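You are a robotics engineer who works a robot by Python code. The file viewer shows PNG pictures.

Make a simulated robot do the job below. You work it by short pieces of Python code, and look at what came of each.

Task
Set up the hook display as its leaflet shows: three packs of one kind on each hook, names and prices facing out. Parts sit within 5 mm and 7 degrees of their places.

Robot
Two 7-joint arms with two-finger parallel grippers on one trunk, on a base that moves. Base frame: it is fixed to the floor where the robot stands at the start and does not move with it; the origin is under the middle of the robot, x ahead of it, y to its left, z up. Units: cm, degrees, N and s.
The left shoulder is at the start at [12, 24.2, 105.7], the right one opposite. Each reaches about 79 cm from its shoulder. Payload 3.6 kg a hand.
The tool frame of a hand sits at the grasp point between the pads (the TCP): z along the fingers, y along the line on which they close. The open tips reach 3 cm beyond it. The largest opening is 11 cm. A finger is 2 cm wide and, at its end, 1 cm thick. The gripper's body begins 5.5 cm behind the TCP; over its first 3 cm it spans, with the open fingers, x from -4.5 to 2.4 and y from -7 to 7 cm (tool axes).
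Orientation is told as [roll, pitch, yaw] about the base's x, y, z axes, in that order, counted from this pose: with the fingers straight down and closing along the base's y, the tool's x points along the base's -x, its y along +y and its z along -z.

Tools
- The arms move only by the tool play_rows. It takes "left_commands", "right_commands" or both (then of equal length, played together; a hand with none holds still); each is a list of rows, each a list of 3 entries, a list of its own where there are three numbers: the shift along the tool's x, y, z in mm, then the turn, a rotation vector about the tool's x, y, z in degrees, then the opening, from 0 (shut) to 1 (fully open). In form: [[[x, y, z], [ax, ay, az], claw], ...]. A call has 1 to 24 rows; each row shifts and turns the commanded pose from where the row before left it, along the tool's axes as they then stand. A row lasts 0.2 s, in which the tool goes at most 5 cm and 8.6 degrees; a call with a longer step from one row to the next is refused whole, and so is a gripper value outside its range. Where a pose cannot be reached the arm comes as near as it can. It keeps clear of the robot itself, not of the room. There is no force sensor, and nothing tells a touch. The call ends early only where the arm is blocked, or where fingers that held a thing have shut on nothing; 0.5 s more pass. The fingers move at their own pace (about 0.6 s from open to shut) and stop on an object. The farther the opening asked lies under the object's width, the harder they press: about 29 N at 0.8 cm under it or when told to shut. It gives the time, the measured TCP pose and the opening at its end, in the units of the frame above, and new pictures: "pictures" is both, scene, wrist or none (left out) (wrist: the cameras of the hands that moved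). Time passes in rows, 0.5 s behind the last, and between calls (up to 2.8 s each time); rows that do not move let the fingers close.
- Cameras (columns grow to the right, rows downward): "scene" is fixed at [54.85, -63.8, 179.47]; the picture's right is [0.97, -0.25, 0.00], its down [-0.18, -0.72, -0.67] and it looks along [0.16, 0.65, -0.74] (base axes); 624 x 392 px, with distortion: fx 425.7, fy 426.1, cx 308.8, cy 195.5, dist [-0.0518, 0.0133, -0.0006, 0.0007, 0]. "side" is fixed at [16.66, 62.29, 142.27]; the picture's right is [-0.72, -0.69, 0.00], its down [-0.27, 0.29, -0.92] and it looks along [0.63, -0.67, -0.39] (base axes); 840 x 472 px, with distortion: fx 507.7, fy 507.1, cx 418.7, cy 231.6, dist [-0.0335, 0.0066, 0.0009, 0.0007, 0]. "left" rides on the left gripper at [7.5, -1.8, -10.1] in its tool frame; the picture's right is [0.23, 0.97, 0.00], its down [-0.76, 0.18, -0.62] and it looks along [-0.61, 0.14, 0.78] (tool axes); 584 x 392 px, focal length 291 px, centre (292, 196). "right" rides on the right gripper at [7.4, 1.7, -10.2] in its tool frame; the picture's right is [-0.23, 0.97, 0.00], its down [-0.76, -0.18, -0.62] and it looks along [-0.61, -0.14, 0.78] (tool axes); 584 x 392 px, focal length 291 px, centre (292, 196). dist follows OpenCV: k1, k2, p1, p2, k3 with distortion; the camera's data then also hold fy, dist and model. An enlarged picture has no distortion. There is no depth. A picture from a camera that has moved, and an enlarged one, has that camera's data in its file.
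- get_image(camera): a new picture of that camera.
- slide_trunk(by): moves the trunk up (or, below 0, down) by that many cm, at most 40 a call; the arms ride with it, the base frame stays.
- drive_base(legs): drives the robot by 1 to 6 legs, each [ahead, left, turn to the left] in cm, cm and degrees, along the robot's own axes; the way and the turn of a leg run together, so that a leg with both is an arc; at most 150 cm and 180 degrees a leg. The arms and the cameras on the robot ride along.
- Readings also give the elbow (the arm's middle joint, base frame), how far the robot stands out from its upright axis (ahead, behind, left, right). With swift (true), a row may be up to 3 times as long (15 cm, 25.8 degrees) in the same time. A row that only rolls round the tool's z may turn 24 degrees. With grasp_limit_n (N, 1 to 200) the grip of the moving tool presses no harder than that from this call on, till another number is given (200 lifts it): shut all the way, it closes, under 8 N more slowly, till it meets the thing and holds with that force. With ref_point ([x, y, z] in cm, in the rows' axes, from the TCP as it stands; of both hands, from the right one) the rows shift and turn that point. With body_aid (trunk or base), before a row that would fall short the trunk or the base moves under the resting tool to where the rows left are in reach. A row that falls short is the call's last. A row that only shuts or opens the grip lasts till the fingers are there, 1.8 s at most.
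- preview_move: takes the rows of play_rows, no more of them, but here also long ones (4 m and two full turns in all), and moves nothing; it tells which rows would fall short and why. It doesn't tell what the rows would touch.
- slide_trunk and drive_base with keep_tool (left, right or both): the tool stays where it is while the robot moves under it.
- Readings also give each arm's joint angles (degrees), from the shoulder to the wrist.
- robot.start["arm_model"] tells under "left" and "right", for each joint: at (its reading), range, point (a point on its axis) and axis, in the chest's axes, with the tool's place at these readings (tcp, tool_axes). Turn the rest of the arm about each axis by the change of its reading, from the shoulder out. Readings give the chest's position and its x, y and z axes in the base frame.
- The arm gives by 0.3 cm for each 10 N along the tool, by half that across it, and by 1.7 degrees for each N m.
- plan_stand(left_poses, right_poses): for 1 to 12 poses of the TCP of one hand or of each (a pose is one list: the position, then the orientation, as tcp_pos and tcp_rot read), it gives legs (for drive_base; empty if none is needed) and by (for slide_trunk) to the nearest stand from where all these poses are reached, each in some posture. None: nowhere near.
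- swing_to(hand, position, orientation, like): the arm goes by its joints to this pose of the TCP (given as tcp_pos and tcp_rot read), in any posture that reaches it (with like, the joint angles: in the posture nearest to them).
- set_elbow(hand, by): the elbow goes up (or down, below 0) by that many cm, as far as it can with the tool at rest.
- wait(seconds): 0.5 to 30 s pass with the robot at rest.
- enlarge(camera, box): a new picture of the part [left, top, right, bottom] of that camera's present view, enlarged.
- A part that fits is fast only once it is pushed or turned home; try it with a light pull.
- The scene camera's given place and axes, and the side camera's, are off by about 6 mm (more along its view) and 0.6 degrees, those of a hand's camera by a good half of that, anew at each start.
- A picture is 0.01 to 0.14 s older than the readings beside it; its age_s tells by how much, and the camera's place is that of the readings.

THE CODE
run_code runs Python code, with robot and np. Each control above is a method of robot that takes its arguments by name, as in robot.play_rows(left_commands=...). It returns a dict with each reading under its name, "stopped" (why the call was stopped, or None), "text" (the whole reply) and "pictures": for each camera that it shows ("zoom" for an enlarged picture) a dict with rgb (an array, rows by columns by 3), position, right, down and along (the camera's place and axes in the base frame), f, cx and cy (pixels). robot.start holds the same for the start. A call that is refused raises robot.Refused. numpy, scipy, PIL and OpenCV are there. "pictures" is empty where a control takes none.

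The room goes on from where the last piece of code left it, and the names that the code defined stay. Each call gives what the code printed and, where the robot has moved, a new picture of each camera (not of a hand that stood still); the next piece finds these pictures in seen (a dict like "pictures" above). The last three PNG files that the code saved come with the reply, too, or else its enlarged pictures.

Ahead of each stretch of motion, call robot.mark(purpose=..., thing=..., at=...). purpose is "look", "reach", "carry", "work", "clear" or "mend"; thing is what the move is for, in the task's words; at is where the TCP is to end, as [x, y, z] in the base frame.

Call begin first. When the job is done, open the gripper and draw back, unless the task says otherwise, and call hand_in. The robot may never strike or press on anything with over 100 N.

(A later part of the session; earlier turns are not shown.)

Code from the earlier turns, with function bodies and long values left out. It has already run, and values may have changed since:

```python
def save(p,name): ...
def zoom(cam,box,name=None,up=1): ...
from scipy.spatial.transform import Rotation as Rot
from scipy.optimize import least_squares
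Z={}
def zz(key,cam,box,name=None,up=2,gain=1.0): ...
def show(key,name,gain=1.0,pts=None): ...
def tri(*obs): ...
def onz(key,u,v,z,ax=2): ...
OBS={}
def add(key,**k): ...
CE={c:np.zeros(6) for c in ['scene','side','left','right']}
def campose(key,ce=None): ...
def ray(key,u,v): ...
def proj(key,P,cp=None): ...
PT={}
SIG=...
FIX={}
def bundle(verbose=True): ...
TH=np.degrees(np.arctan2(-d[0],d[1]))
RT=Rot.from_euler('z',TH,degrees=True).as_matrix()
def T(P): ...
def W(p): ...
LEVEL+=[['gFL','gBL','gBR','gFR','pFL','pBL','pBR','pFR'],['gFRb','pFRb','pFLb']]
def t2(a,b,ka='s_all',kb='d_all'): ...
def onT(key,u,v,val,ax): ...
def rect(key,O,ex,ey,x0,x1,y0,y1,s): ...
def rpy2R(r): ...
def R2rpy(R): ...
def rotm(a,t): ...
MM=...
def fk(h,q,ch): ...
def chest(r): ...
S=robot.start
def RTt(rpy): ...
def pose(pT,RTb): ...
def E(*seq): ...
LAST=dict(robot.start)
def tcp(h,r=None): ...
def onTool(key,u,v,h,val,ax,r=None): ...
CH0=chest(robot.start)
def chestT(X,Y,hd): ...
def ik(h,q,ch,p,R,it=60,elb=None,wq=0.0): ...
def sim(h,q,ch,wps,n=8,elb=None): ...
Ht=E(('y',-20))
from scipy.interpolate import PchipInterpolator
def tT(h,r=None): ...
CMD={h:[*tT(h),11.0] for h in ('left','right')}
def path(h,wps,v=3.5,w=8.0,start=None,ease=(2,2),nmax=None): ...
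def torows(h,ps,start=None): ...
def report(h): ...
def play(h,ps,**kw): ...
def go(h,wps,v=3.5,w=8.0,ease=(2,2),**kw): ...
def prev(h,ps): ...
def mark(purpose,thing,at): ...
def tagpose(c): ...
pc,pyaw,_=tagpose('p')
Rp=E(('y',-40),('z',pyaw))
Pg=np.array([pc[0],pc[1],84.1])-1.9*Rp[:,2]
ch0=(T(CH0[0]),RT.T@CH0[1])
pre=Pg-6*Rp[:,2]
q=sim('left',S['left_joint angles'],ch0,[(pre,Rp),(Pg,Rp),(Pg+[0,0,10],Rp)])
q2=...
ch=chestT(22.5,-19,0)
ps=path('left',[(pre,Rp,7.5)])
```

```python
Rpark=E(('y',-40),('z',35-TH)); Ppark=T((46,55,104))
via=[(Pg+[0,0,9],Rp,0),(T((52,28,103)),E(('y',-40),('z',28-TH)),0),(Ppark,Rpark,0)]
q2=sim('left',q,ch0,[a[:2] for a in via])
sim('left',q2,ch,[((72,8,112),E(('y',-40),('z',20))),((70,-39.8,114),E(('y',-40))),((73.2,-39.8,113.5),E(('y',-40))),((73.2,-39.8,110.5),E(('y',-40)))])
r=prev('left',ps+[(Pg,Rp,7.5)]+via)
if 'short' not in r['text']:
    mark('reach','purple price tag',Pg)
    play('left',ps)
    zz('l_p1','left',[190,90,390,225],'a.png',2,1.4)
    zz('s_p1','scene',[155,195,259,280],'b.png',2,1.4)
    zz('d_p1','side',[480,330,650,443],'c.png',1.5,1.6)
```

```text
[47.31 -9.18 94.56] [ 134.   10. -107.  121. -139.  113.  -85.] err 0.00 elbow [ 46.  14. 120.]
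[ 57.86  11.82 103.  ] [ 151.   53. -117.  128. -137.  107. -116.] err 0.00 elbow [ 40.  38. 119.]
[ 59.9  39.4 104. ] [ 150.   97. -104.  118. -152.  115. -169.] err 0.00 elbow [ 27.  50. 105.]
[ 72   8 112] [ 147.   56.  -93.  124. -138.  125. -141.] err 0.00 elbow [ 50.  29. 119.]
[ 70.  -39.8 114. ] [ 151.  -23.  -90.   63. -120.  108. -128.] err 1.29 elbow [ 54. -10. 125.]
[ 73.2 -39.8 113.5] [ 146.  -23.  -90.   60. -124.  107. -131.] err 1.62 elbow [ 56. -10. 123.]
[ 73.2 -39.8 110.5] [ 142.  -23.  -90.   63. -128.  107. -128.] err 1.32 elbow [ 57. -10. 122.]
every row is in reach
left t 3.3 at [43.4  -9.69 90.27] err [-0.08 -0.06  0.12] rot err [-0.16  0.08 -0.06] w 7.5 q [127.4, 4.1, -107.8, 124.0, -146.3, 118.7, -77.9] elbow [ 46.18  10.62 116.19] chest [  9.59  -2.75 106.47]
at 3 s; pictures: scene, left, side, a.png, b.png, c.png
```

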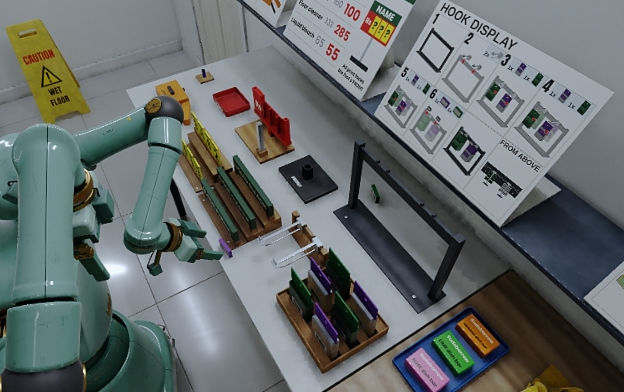

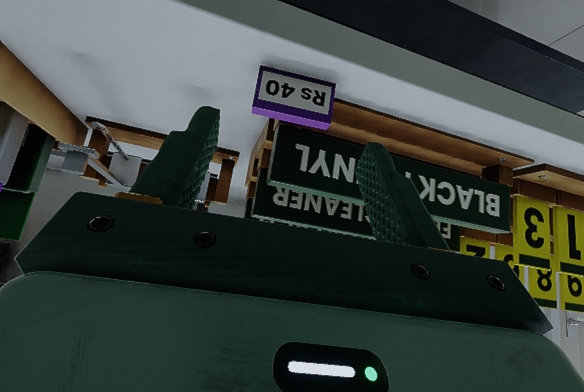

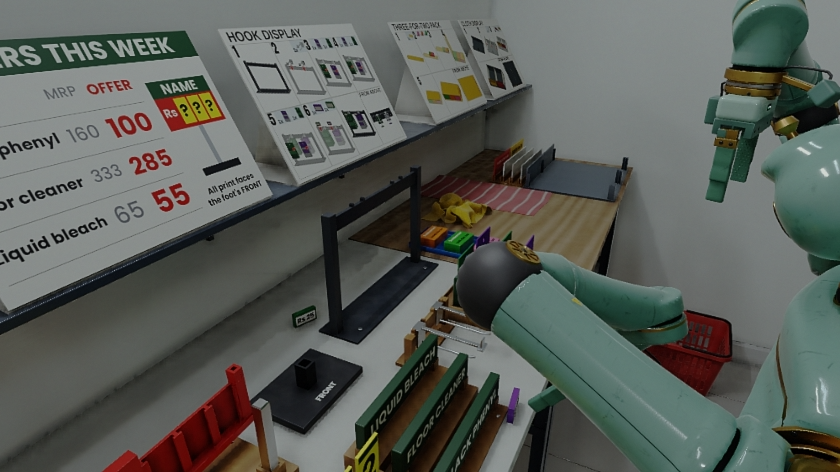

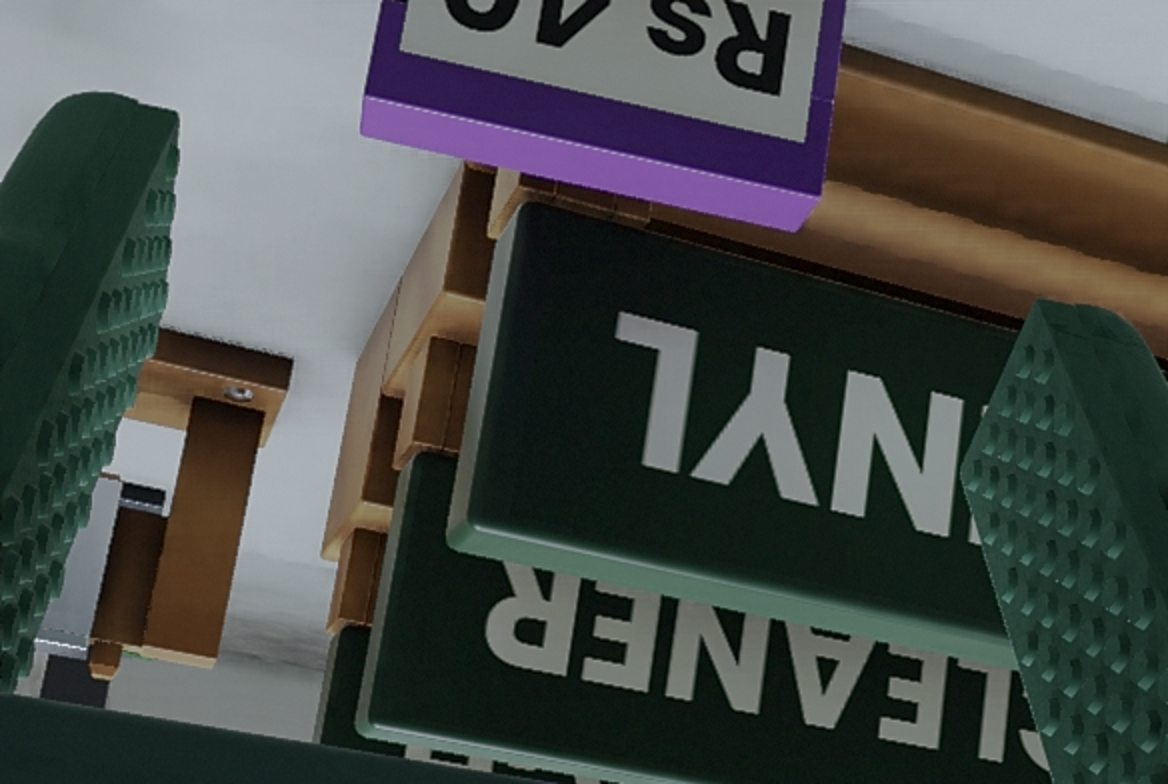

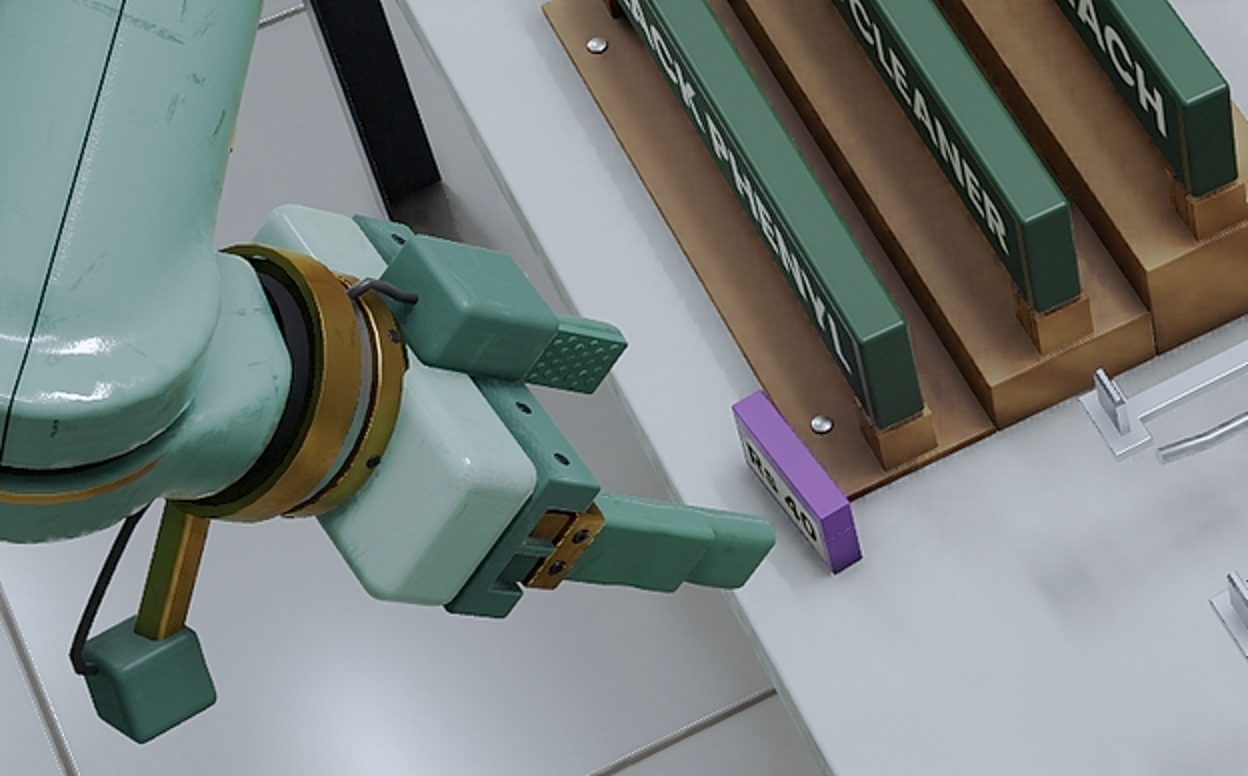

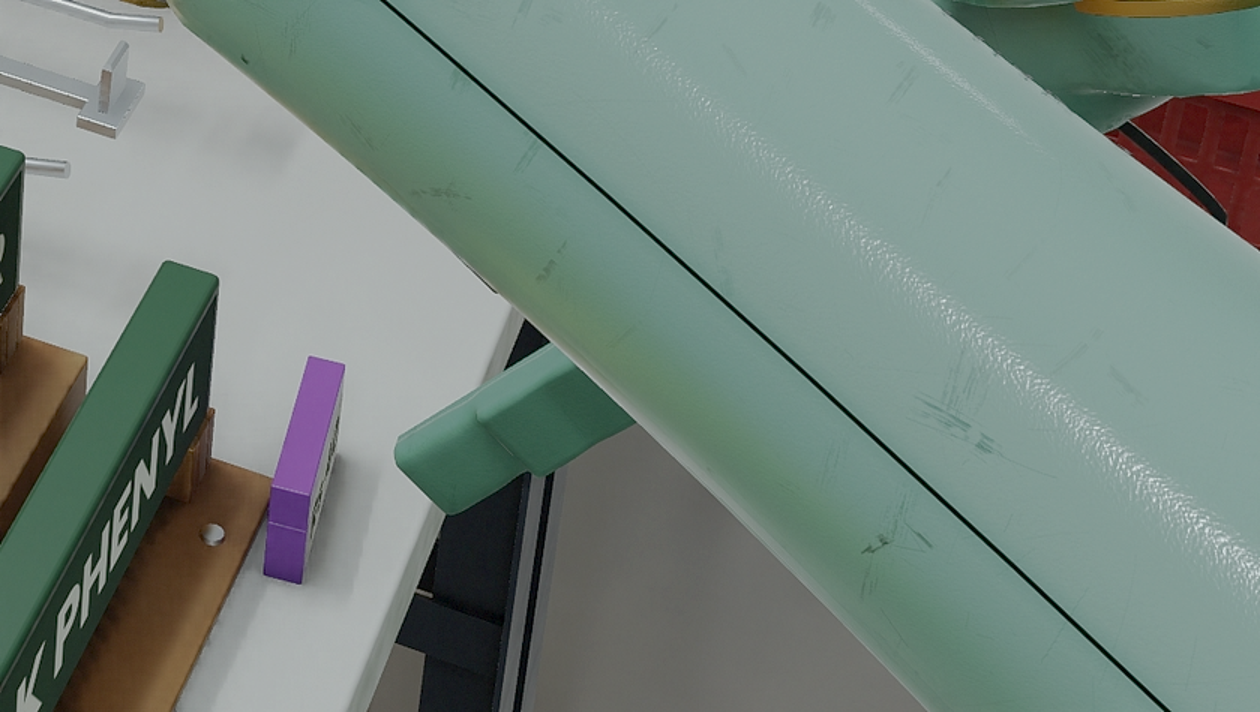

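```python
for n in ('pFL','pBL','pFR','pBR'): print(n,proj('l_p1',PT[n]))
add('l_p1',pFL=(820,196),pBL=(797,232),pFR=(365,95),pBR=(360,134))
def toolpt(h,x,r=None):
    p,R=tcp(h,r); return p+R@np.array(x,float)
print(proj('s_p1',toolpt('left',[-.95,3.75,3])),proj('s_p1',toolpt('left',[.95,3.75,3])))
zz('l_p2','left',[20,100,160,200],'a.png',2,1.8)
zz('d_r0','side',[660,125,800,210],None,1.5)
show('d_r0','b.png',1.6,[toolpt('right',[x,y,3]) for x in(-1,1) for y in (-5.5,5.5,6.5)])
show('l_p2','a.png',1.8,[PT[n] for n in PT if n[0] in 'AB'])
```

```text
pFL [816.82 202.48]
pBL [793.31 236.22]
pFR [357.23  99.97]
pBR [355.3  140.38]
[632.39 342.73] [595.85 392.41]
at 3 s; pictures: b.png, a.png
```

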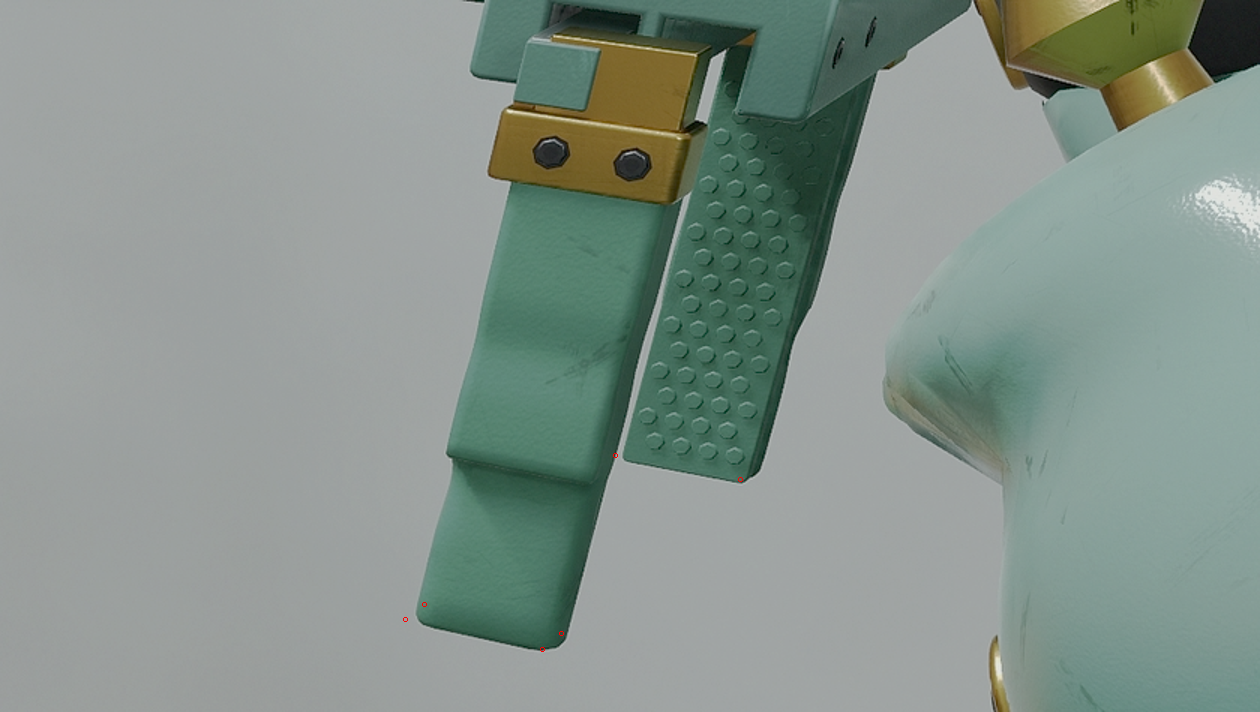

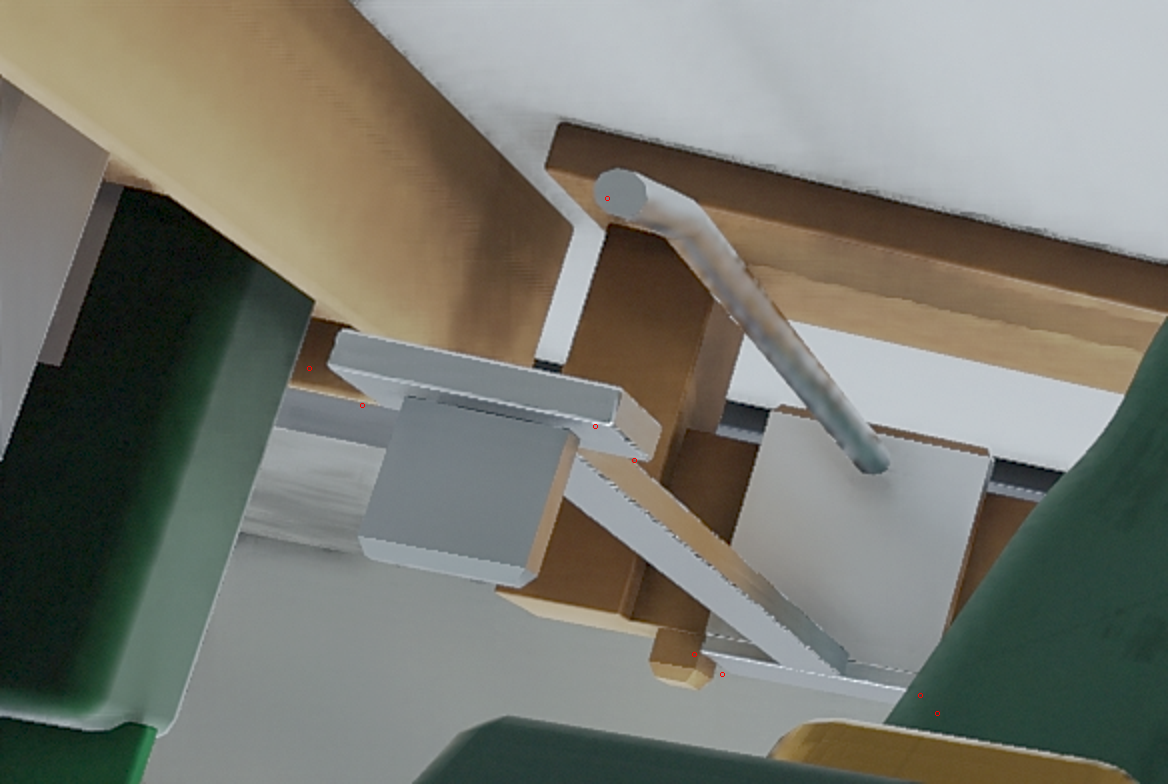

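```python
add('l_p2',BpFR=(329,365),BpFL=(613,424),BpBL=(652,459),Btip=(620,194),BcFR=(703,651))
def fix(n,key,uv,P,s=0.08): FIX[n]=(np.array(P),s); OBS.setdefault(n,{})[key]=uv
fix('f1','s_p1',(629,343),toolpt('left',[-.95,3.75,3])); fix('f2','s_p1',(593,394),toolpt('left',[.95,3.75,3]))
fix('f3','d_r0',(622,459),toolpt('right',[-.95,-5.5,3])); fix('f4','d_r0',(744,483),toolpt('right',[.95,-5.5,3]))
fix('f5','s_lh',(737,497),toolpt('left',[.95,5.5,3],S)); fix('f6','s_lh',(800,488),toolpt('left',[-.95,5.5,3],S))
PE={}
def gid(key):
    p=Z[key]; return (p['cam'],tuple(np.round(p['position'],2))) if p['cam'] in('left','right') else None
def campose(key,ce=None,pe=None):
    p=Z[key]; e=(ce or CE)[p['cam']]+(PE if pe is None else pe).get(gid(key),0)
    R=np.array([p['right'],p['down'],p['along']]).T
    return np.array(p['position'])+R@e[:3], R@Rot.from_rotvec(np.radians(e[3:])).as_matrix()
def bundle(verbose=True):
    names=[n for n,o in OBS.items() if len({(Z[k]['cam'],tuple(np.round(Z[k]['position'],0))) for k in o})>1 or n in FIX]
    cams=list(CE)
    for n in names:
        if n not in PT: PT[n]=np.array(FIX[n][0],float) if n in FIX else tri(*[(k,*uv) for k,uv in OBS[n].items()])[0]
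    keys=sorted({k for n in names for k in OBS[n]}); gs=sorted({gid(k) for k in keys if gid(k)}); o=24+6*len(gs)
    ix={n:i for i,n in enumerate(names)}
    KN={k:[n for n in names if k in OBS[n]] for k in keys}; KI={k:[ix[n] for n in KN[k]] for k in keys}; KU={k:np.array([OBS[n][k] for n in KN[k]],float) for k in keys}
    x0=np.concatenate([CE[c] for c in cams]+[PE.get(g,np.zeros(6)) for g in gs]+[PT[n] for n in names])
    def f(x,lab=None):
        ce={c:x[6*i:6*i+6] for i,c in enumerate(cams)}; pe=dict(zip(gs,x[24:o].reshape(-1,6))); P=x[o:].reshape(-1,3); r=[]
        for k in keys:
            c,R=campose(k,ce,pe); q=(P[KI[k]]-c)@R; p=Z[k]
            e=(np.array([p['cx'],p['cy']])+p['f']*q[:,:2]/q[:,2:]+.5)*p['up']-.5-KU[k]
            r.append(e.ravel()/1.5)
            if lab is not None: lab+=[(n,k,a) for n,a in zip(KN[k],e)]
        for n in FIX: r.append((P[ix[n]]-FIX[n][0])/FIX[n][1])
        for c in cams: r.append(ce[c]/SIG[c])
        for g in gs: r.append(pe[g]/[.05,.05,.05,.1,.1,.1])
        for L in LEVEL:
            z=P[[ix[n] for n in L],2]; r.append((z-z.mean())/0.02)
        return np.concatenate(r)
    s=least_squares(f,x0,loss='soft_l1',f_scale=2,max_nfev=15)
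    for i,c in enumerate(cams): CE[c]=s.x[6*i:6*i+6]
    PE.update(zip(gs,s.x[24:o].reshape(-1,6)))
    for n,p in zip(names,s.x[o:].reshape(-1,3)): PT[n]=p
    lab=[];f(s.x,lab)
    if verbose:
        print(CE); print(list(PE.values())); print('rms',np.sqrt(np.mean([e@e for _,_,e in lab])))
        for n,k,e in lab:
            if np.linalg.norm(e)>4: print('  big',n,k,e)
bundle()
print(tagpose('p'),T(PT['pFLb']),T(PT['st1']),T(PT['st4']),T(PT['AcFL']))
pc,pyaw,_=tagpose('p'); Rp=E(('y',-40),('z',pyaw)); Pg=np.array([pc[0],pc[1],pc[2]-0.8])-1.9*Rp[:,2]
assert np.linalg.norm(Pg-[47.31,-9.18,85.56])<0.4
go('left',[(Pg,Rp,6.8)],v=2)
r=play('left',[(Pg,Rp,0)],grasp_limit_n=12)
zz('l_p3','left',[190,90,390,225],'a.png',2,1.4)
zz('s_p3','scene',[175,215,279,280],'b.png',2,1.4)
zz('d_p3','side',[445,365,585,443],'c.png',1.5,1.6)
```

```text
{'scene': array([-0.4 ,  0.21, -0.27, -0.53,  0.34,  0.34]), 'side': array([ 0.04,  0.06, -0.45, -0.53,  0.09, -0.2 ]), 'left': array([-0.07,  0.38, -0.15, -0.51,  0.18, -0.01]), 'right': array([-0.01,  0.03,  0.39,  0.24,  0.07, -0.17])}
[array([ 0.  ,  0.01,  0.02, -0.06,  0.04, -0.03]), array([-0.01,  0.01, -0.02, -0.01, -0.  ,  0.03]), array([-0.  ,  0.  ,  0.01,  0.05,  0.02, -0.03])]
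rms 0.9161655952554895
(array([48.62, -9.04, 84.82]), np.float64(6.66641285546984), np.float64(5.152600175818621)) [47.85 -6.53 81.9 ] [ 87.19 -21.85 107.55] [ 87.2  -41.71 107.56] [ 68.4  -13.74  88.6 ]
left t 5.1 at [47.37 -9.25 85.48] err [-0.04 -0.07  0.01] rot err [-0.15 -0.02 -0.15] w 6.77 q [125.2, 5.4, -117.0, 120.2, -147.9, 107.8, -74.0] elbow [ 47.12  11.59 114.65] chest [  9.72  -2.93 106.24]
left t 6.4 at [47.39 -9.22 85.48] err [-0.02 -0.04  0.01] rot err [-0.01  0.1  -0.22] w 5.18 q [125.3, 5.5, -117.0, 120.2, -147.7, 107.7, -74.1] elbow [ 47.31  11.22 114.37] chest [  9.73  -2.93 106.23]
at 6 s; pictures: scene, left, side, a.png, b.png, c.png
```

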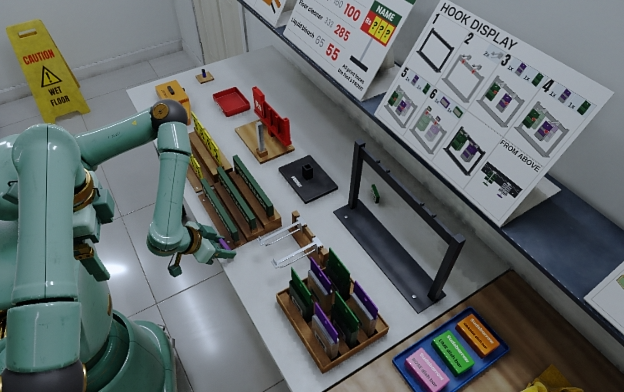

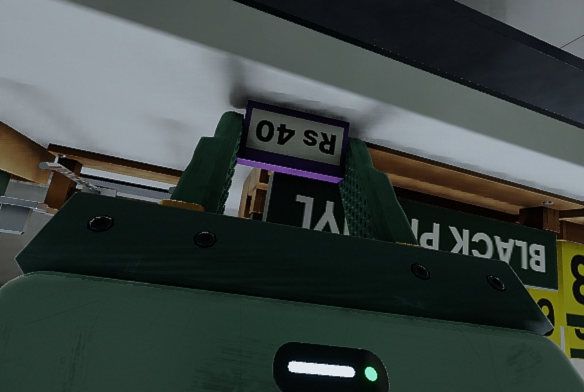

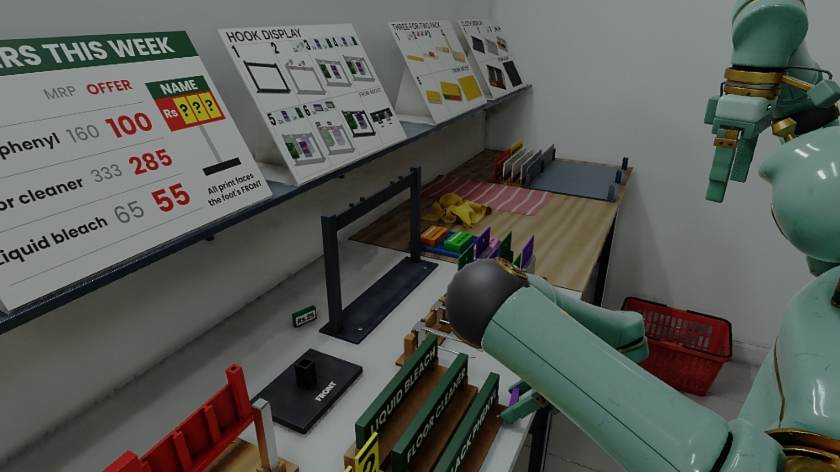

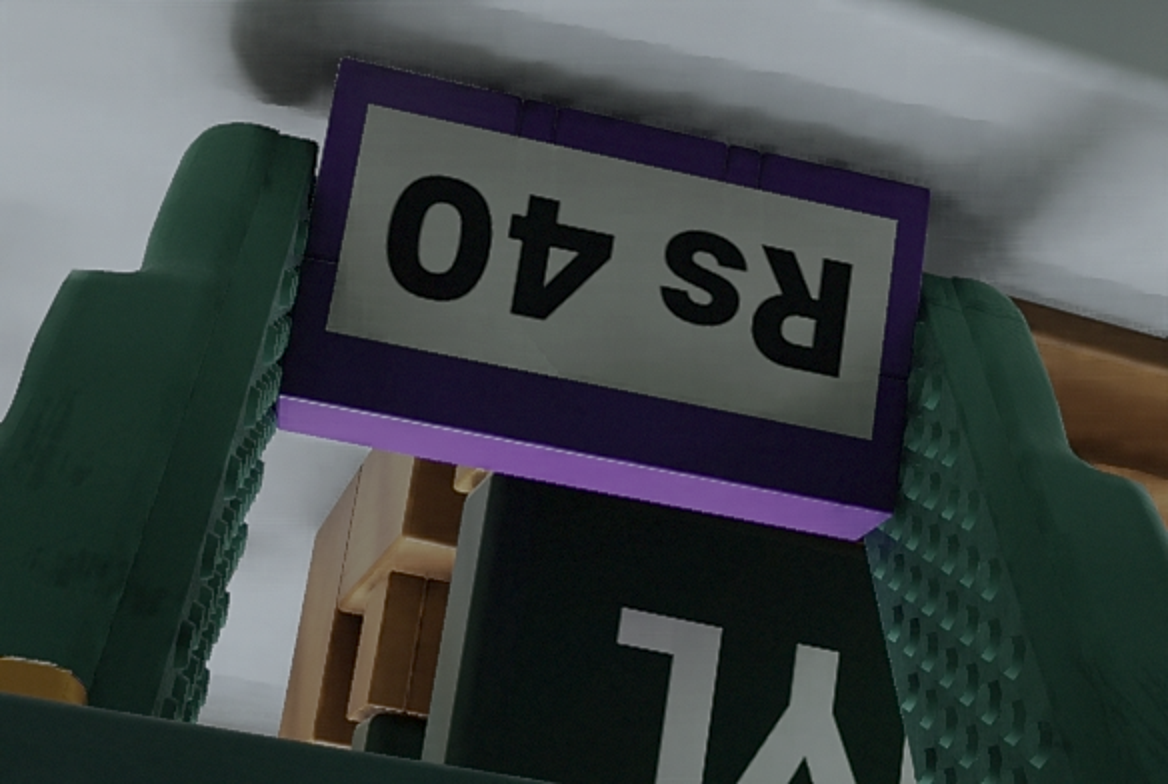

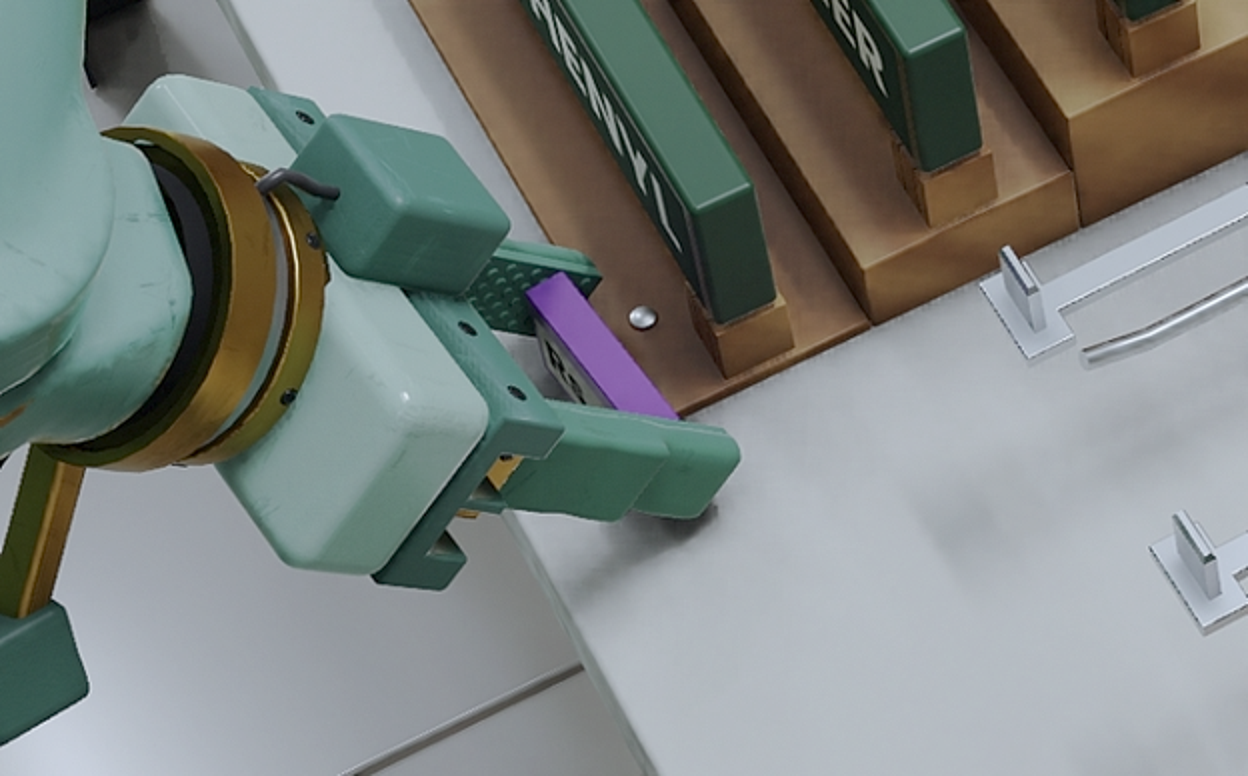

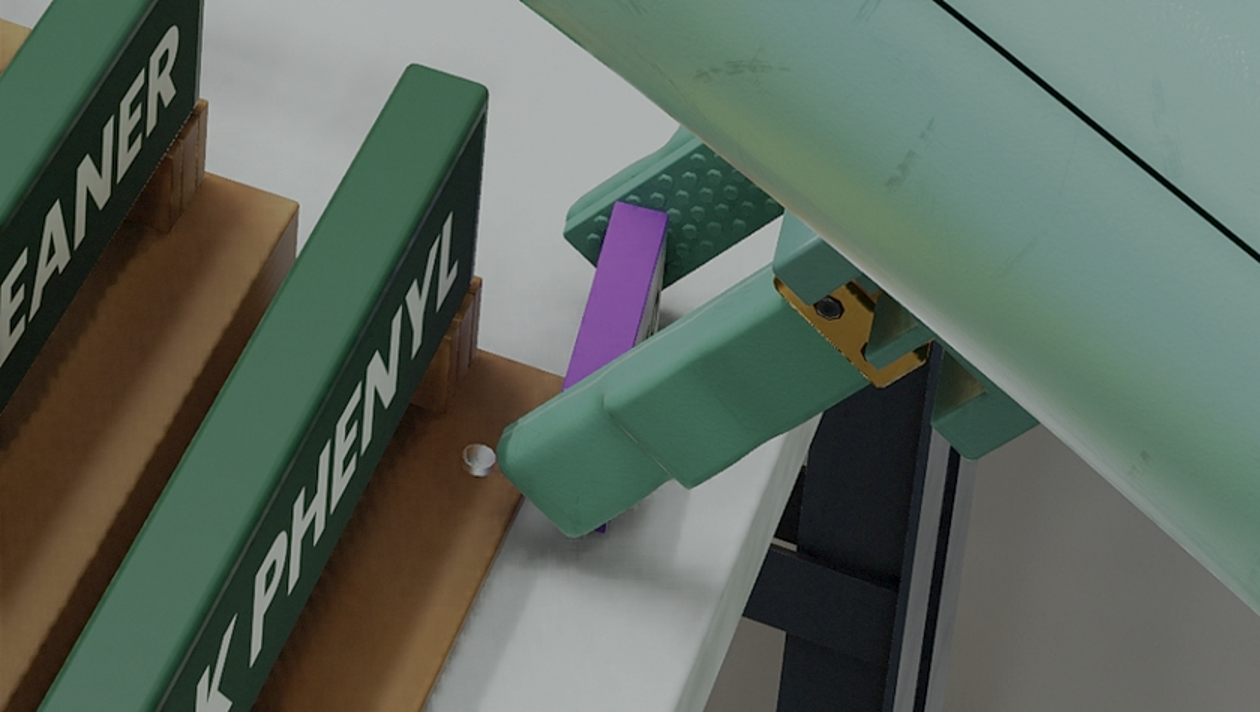

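```python
pT,RTl=tT('left')
PTAG_T=(RTl.T@(np.array([pc[0],pc[1],81.9])-pT),RTl.T@Rot.from_euler('z',pyaw,degrees=True).as_matrix())
print(PTAG_T)
for n,uv in dict(pFRb=(341,57),pFLb=(930,190),pFL=(892,513),pFR=(280,396),pBL=(861,541),pBR=(277,428)).items(): print(n,proj('l_p3',PT[n])-uv)
via=[(Pg+[-0.3,0,9],Rp,0),(T((52,28,103)),E(('y',-40),('z',28-TH)),0),(Ppark,Rpark,0)]
mark('carry','purple price tag',Ppark)
go('left',via,v=4.2)
tgt=W([22.5,-19,0])[:2]; x,y,hd=LAST['robot x, y, heading']; th=np.radians(TH-hd)
d=Rot.from_euler('z',-(np.radians(hd)+th/2)).as_matrix()[:2,:2]@(tgt-[x,y])*(th/2)/np.sin(th/2)
print(d,np.degrees(th))
mark('reach','hooks',[53.6,-34.7,122.6])
r=robot.drive_base(legs=[[float(d[0]),float(d[1]),float(np.degrees(th))]]); LAST.update(r); print(r['text'])
for h in CMD: CMD[h][:2]=tT(h)
print(T(list(LAST['robot x, y, heading'][:2])+[0]))
report('left');report('right')
```

```text
(array([1.34, 0.05, 3.54]), array([[-0.77,  0.  , -0.64],
       [ 0.  ,  1.  ,  0.  ],
       [ 0.64, -0.  , -0.77]]))
pFRb [-5.67  1.4 ]
pFLb [-4.71  3.04]
pFL [-6.31  0.33]
pFR [-12.18  -3.11]
pBL [-10.41  -1.01]
pBR [-8.6  -1.37]
left t 10.9 at [ 59.81  39.25 103.89] err [-0.09 -0.15 -0.11] rot err [-0.18  0.05  0.07] w 5.18 q [144.8, 96.9, -99.6, 117.8, -150.8, 114.1, -167.9] elbow [ 26.84  49.8  105.01] chest [  9.59  -2.87 106.43]
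[ 24.98 -15.49] 16.954617779830595
time: 14.6
left_tcp_pos: [54.59, 54.24, 103.98]
left_tcp_rot: [-0.1, -40.0, 52.2]
left_width: 5.18
left_joint angles: [144.8, 97.0, -99.6, 117.9, -150.8, 114.2, -168.0]
left_elbow: [21.47, 44.84, 104.67]
right_tcp_pos: [61.01, -17.45, 122.64]
right_tcp_rot: [0.0, 0.1, 17.1]
right_width: 10.98
right_joint angles: [159.0, 37.1, -78.3, 104.4, -96.9, 152.6, -158.4]
right_elbow: [64.89, -42.41, 127.22]
trunk travel left (down, up): [-17.7, 58.6]
robot x, y, heading: [26.86, -11.88, 17.2]
stands out: [50.1, 30.9, 61.6, 47.4]
chest position: [36.35, -8.64, 106.4]
chest axes: [[0.9183, 0.2809, -0.279], [-0.2926, 0.9562, -0.0003], [0.2667, 0.0819, 0.9603]]
[ 22.3  -19.12   0.  ]
left t 14.6 at [ 67.91  36.2  103.98] err [0. 0. 0.] rot err [0. 0. 0.] w 5.18 q [144.8, 97.0, -99.6, 117.9, -150.8, 114.2, -168.0] elbow [ 33.48  36.75 104.67] chest [ 32.32 -18.75 106.4 ]
right t 14.6 at [ 53.39 -34.3  122.64] err [0. 0. 0.] rot err [0. 0. 0.] w 10.98 q [159.0, 37.1, -78.3, 104.4, -96.9, 152.6, -158.4] elbow [ 49.91 -59.32 127.22] chest [ 32.32 -18.75 106.4 ]
at 15 s; pictures: scene, right, left, side
```

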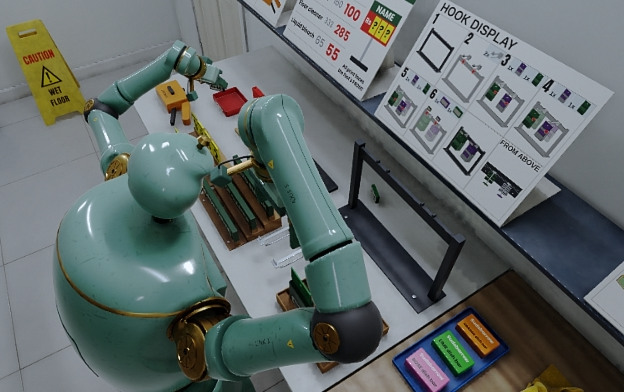

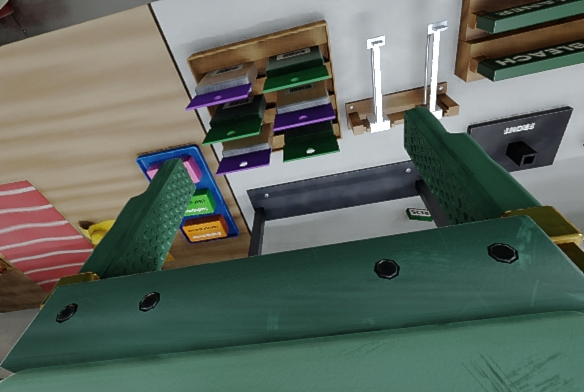

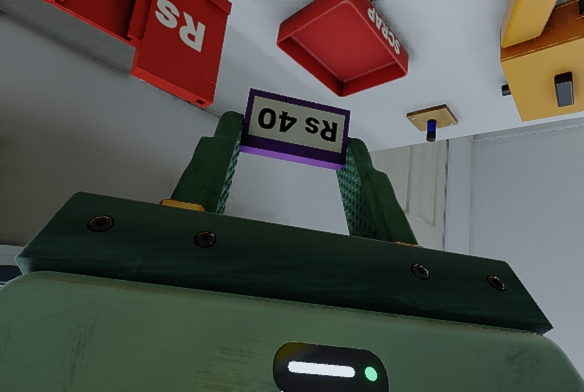

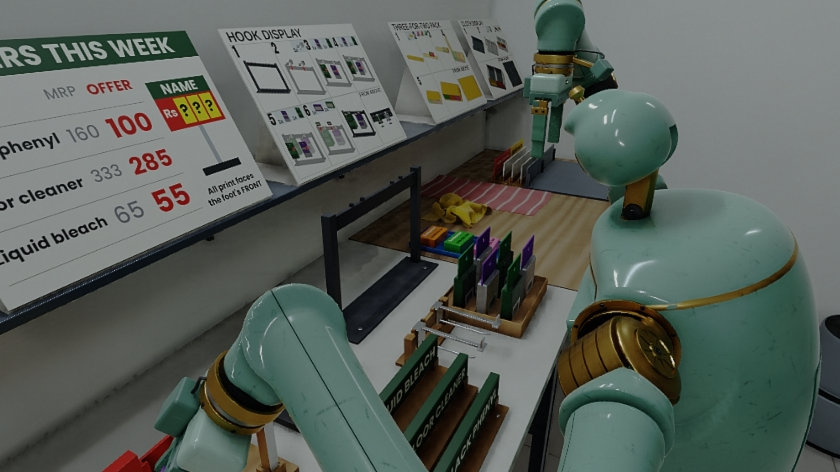

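```python
zz('r_h1','right',[340,10,470,140],None,2); show('r_h1','a.png',0.8,[PT[n] for n in PT if n[0] in 'AB'])
zz('r_k1','right',[175,60,350,180],None,2); show('r_k1','b.png',1.5,[PT[n] for n in PT if n[0] in 'GP'])
zz('d_r1','side',[480,100,620,178],None,1.5)
show('d_r1','c.png',1.6,[toolpt('right',[x,y,3]) for x in(-.95,.95) for y in (-5.5,5.5)])
for n in PT:
    if n[0] in 'AB': print(n,proj('r_h1',PT[n]).round())
    if n[0] in 'GP': print(n,proj('r_k1',PT[n]).round())
```

```text
AcFL [817. 602.]
AcBL [811. 653.]
AcBR [694. 677.]
AcFR [696. 627.]
BcFL [498. 667.]
BcBL [497. 717.]
BcBR [386. 739.]
BcFR [383. 691.]
ApFL [847.  59.]
ApFR [734.  87.]
ApBR [732. 143.]
BpFL [471. 151.]
BpFR [364. 176.]
BpBR [366. 232.]
Atip [737. 140.]
Btip [393. 223.]
G3L [1097.  596.]
P2L [1068.  372.]
G1L [1031.  109.]
ApBL [837. 120.]
BpBL [472. 207.]
G1R [598. 208.]
P2R [667. 456.]
G3R [725. 667.]
P1L [494. 235.]
P1R [ 90. 326.]
G2L [565. 477.]
G2R [196. 555.]
P3L [633. 686.]
P3R [288. 752.]
G1h [808. 125.]
P2h [859. 378.]
G3h [902. 591.]
P1h [299. 247.]
G2h [389. 480.]
P3h [466. 679.]
at 15 s; pictures: a.png, b.png, c.png
```

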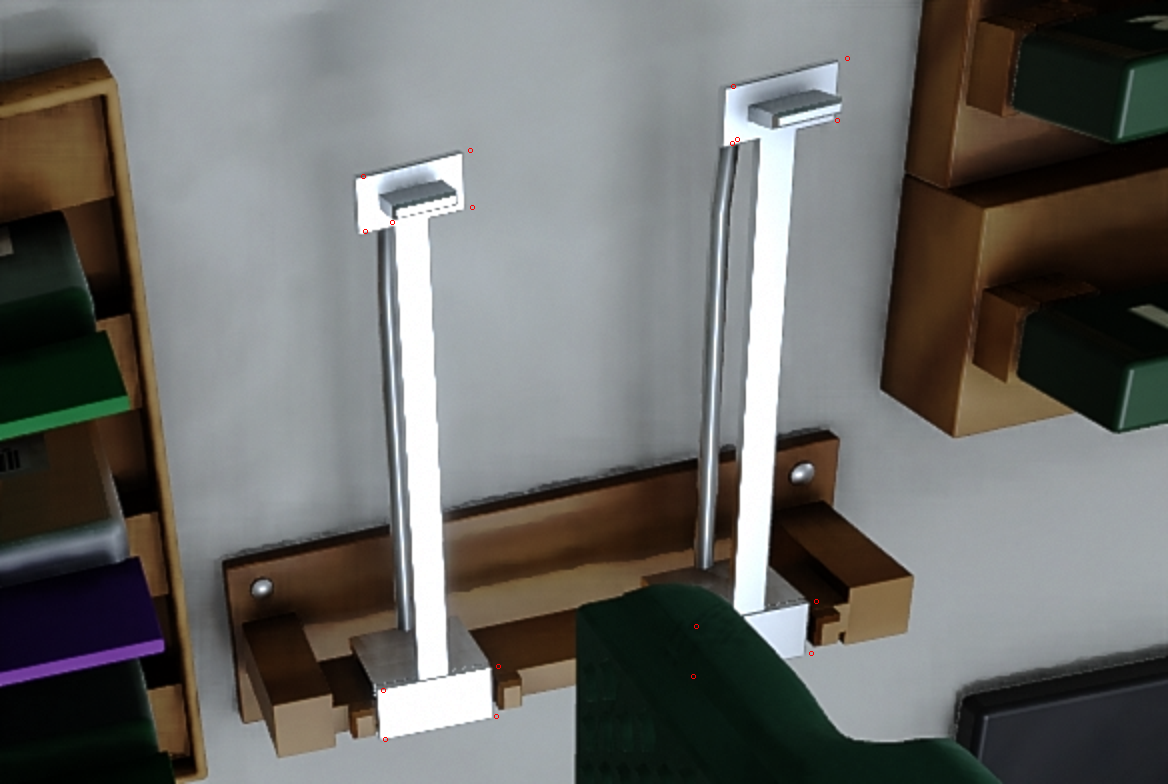

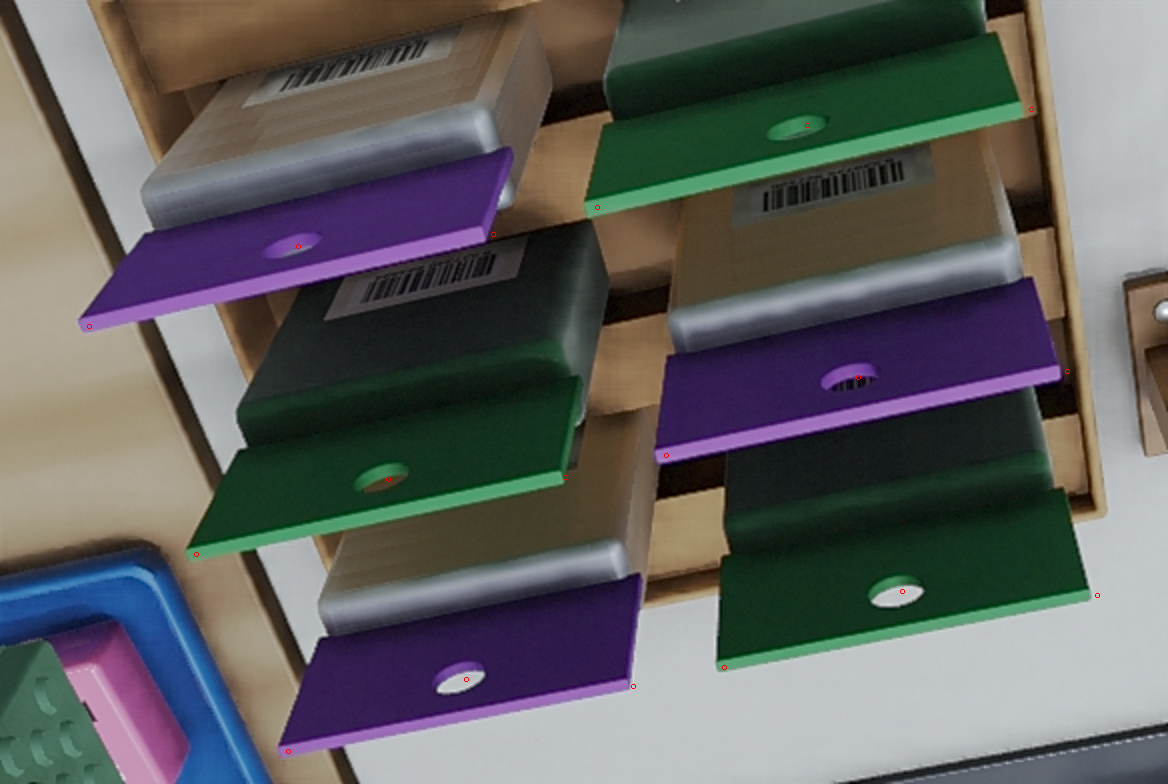

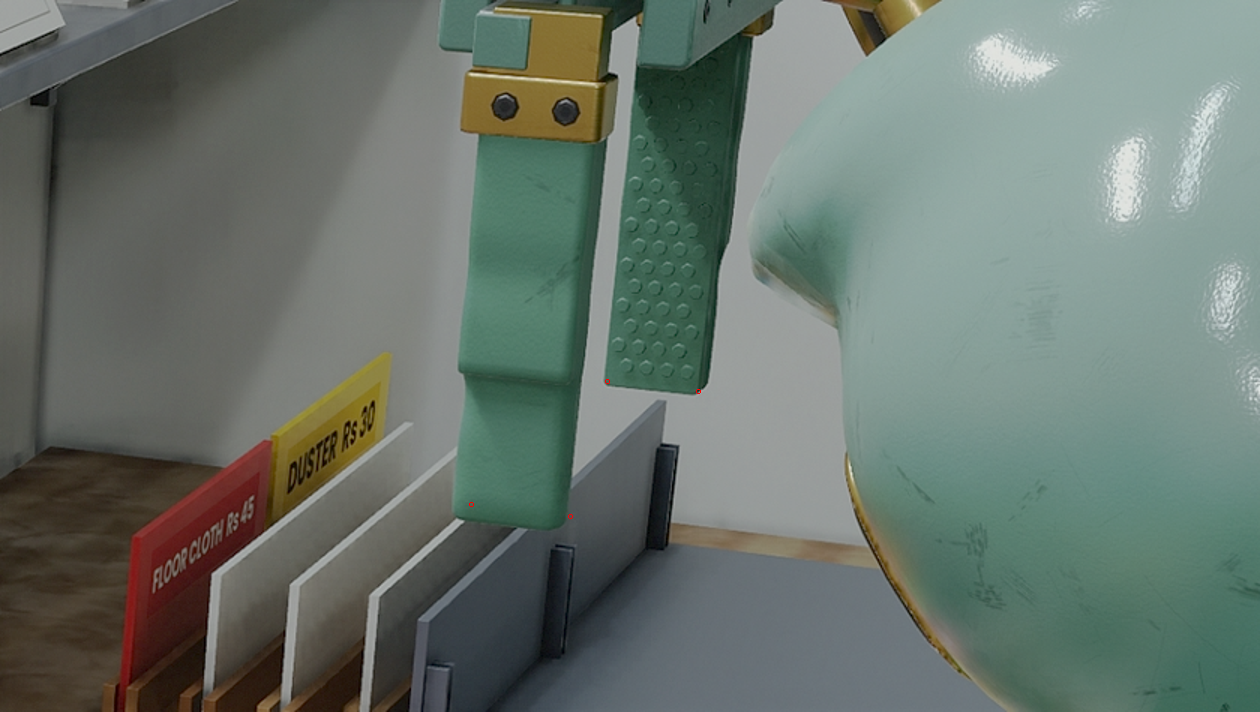

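```python
add('r_h1',AcFL=(808,604),AcBL=(804,654),BcFL=(490,668),BcBL=(491,717),BcBR=(380,739),BcFR=(375,690),ApFL=(838,61),ApFR=(724,88),ApBR=(722,147),BpFL=(462,152),BpFR=(355,177),BpBR=(359,234),BpBL=(465,208))
add('r_k1',G1L=(1019,108),G1R=(588,209),P2L=(1058,373),P2R=(658,456),G3L=(1088,595),G3R=(719,666),P1L=(482,234),P1R=(83,326),G2L=(559,478),G2R=(189,554),P3L=(626,684),P3R=(282,752),
 G1h=(797,127),P2h=(850,377),G3h=(896,591),P1h=(292,246),G2h=(381,477),P3h=(459,678))
fix('f7','d_r1',(604,385),toolpt('right',[-.95,-5.5,3])); fix('f8','d_r1',(697,394),toolpt('right',[.95,-5.5,3]))
bundle()
for n in 'AcFL AcFR AcBL AcBR ApFL ApFR Atip BcFL BcFR BcBL BcBR BpFL BpFR Btip st1 st2 st3 st4 G1L G1R P1L P1R G3L P3R'.split(): print(n,T(PT[n]))
Ht=E(('y',-20))
def hookgrip(c):
    f=T((PT[c+'cFL']+PT[c+'cFR'])/2); e=T((PT[c+'pFL']+PT[c+'pFR'])/2)
    b=f+(e-f)*3.0/np.linalg.norm(e-f)-[0,0,0.2]
    return b-1.8*Ht[:,2]
GA=hookgrip('A'); print(GA)
ps=path('right',[(GA+[-2,-3,11],E(('y',-15)),5),(GA+[0,0,4],Ht,3.5)],v=4)
off=T((PT['st1']+PT['st2'])/2)-T((PT['AcFL']+PT['AcFR']+PT['AcBL']+PT['AcBR'])/4); print(off)
r=prev('right',ps+[(GA,Ht,3),(GA+[0,0,6],Ht,3),(GA+off+[-3,0,3],Ht,3),(GA+off+[0,0,3],Ht,3),(GA+off,Ht,3)])
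if 'short' not in r['text']:
    mark('reach','left hook',GA)
    play('right',ps)
    zz('r_h2','right',[130,0,450,260],None,2); show('r_h2','a.png',1.0,[PT[n] for n in PT if n[0] in 'AB'])
    for n in PT:
        if n[0] in 'AB': print(n,proj('r_h2',PT[n]).round())
```

```text
{'scene': array([-0.42,  0.27, -0.31, -0.51,  0.36,  0.38]), 'side': array([-0.  ,  0.02, -0.39, -0.52,  0.15, -0.18]), 'left': array([-0.09,  0.42, -0.16, -0.5 ,  0.14,  0.03]), 'right': array([ 0.09,  0.07,  0.31,  0.27,  0.01, -0.15])}
[array([ 0.  ,  0.01,  0.02, -0.07,  0.04, -0.02]), array([-0.01,  0.01, -0.02, -0.01, -0.01,  0.02]), array([-0.03, -0.  ,  0.02,  0.04, -0.04, -0.02]), array([ 0.04,  0.01, -0.01,  0.01,  0.04, -0.01])]
rms 0.949562223888003
AcFL [ 68.4  -13.81  88.63]
AcFR [ 68.39 -16.8   88.65]
AcBL [ 69.78 -13.84  88.69]
AcBR [ 69.79 -16.81  88.67]
ApFL [ 56.02 -14.11  88.27]
ApFR [ 56.02 -16.48  88.29]
Atip [ 57.78 -15.3   85.49]
BcFL [ 68.4  -21.83  88.61]
BcFR [ 68.39 -24.82  88.63]
BcBL [ 69.82 -21.88  88.66]
BcBR [ 69.79 -24.83  88.69]
BpFL [ 56.01 -22.12  88.29]
BpFR [ 55.99 -24.48  88.29]
Btip [ 57.79 -23.33  85.47]
st1 [ 87.17 -21.94 107.58]
st2 [ 87.15 -25.78 107.58]
st3 [ 87.16 -37.94 107.58]
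st4 [ 87.16 -41.79 107.59]
G1L [ 57.35 -30.62  96.07]
G1R [ 57.34 -38.92  96.06]
P1L [ 57.37 -41.03  96.05]
P1R [ 57.35 -49.34  96.06]
G3L [ 67.77 -30.65  96.06]
P3R [ 67.74 -49.32  96.06]
[ 64.78 -15.3   90.04]
[18.07 -8.55 18.92]
every row is in reach
right t 17.6 at [ 64.7  -15.32  94.06] err [-0.08 -0.02  0.02] rot err [-0.   -0.1  -0.15] w 3.4 q [122.2, 6.5, -91.7, 115.4, -129.8, 109.4, -105.8] elbow [ 64.16 -43.43 114.66] chest [ 32.3  -18.8  106.51]
AcFL [675. 430.]
AcBL [682. 474.]
AcBR [551. 500.]
AcFR [535. 459.]
BcFL [313. 504.]
BcBL [340. 542.]
BcBR [223. 565.]
BcFR [188. 530.]
ApFL [ 452. -494.]
ApFR [ 212. -404.]
ApBR [ 275. -245.]
BpFL [-285. -219.]
BpFR [-472. -153.]
BpBR [-352.  -32.]
Atip [ 412. -287.]
Btip [-133. -102.]
ApBL [ 487. -313.]
BpBL [-181.  -90.]
at 18 s; pictures: scene, right, side, a.png
```

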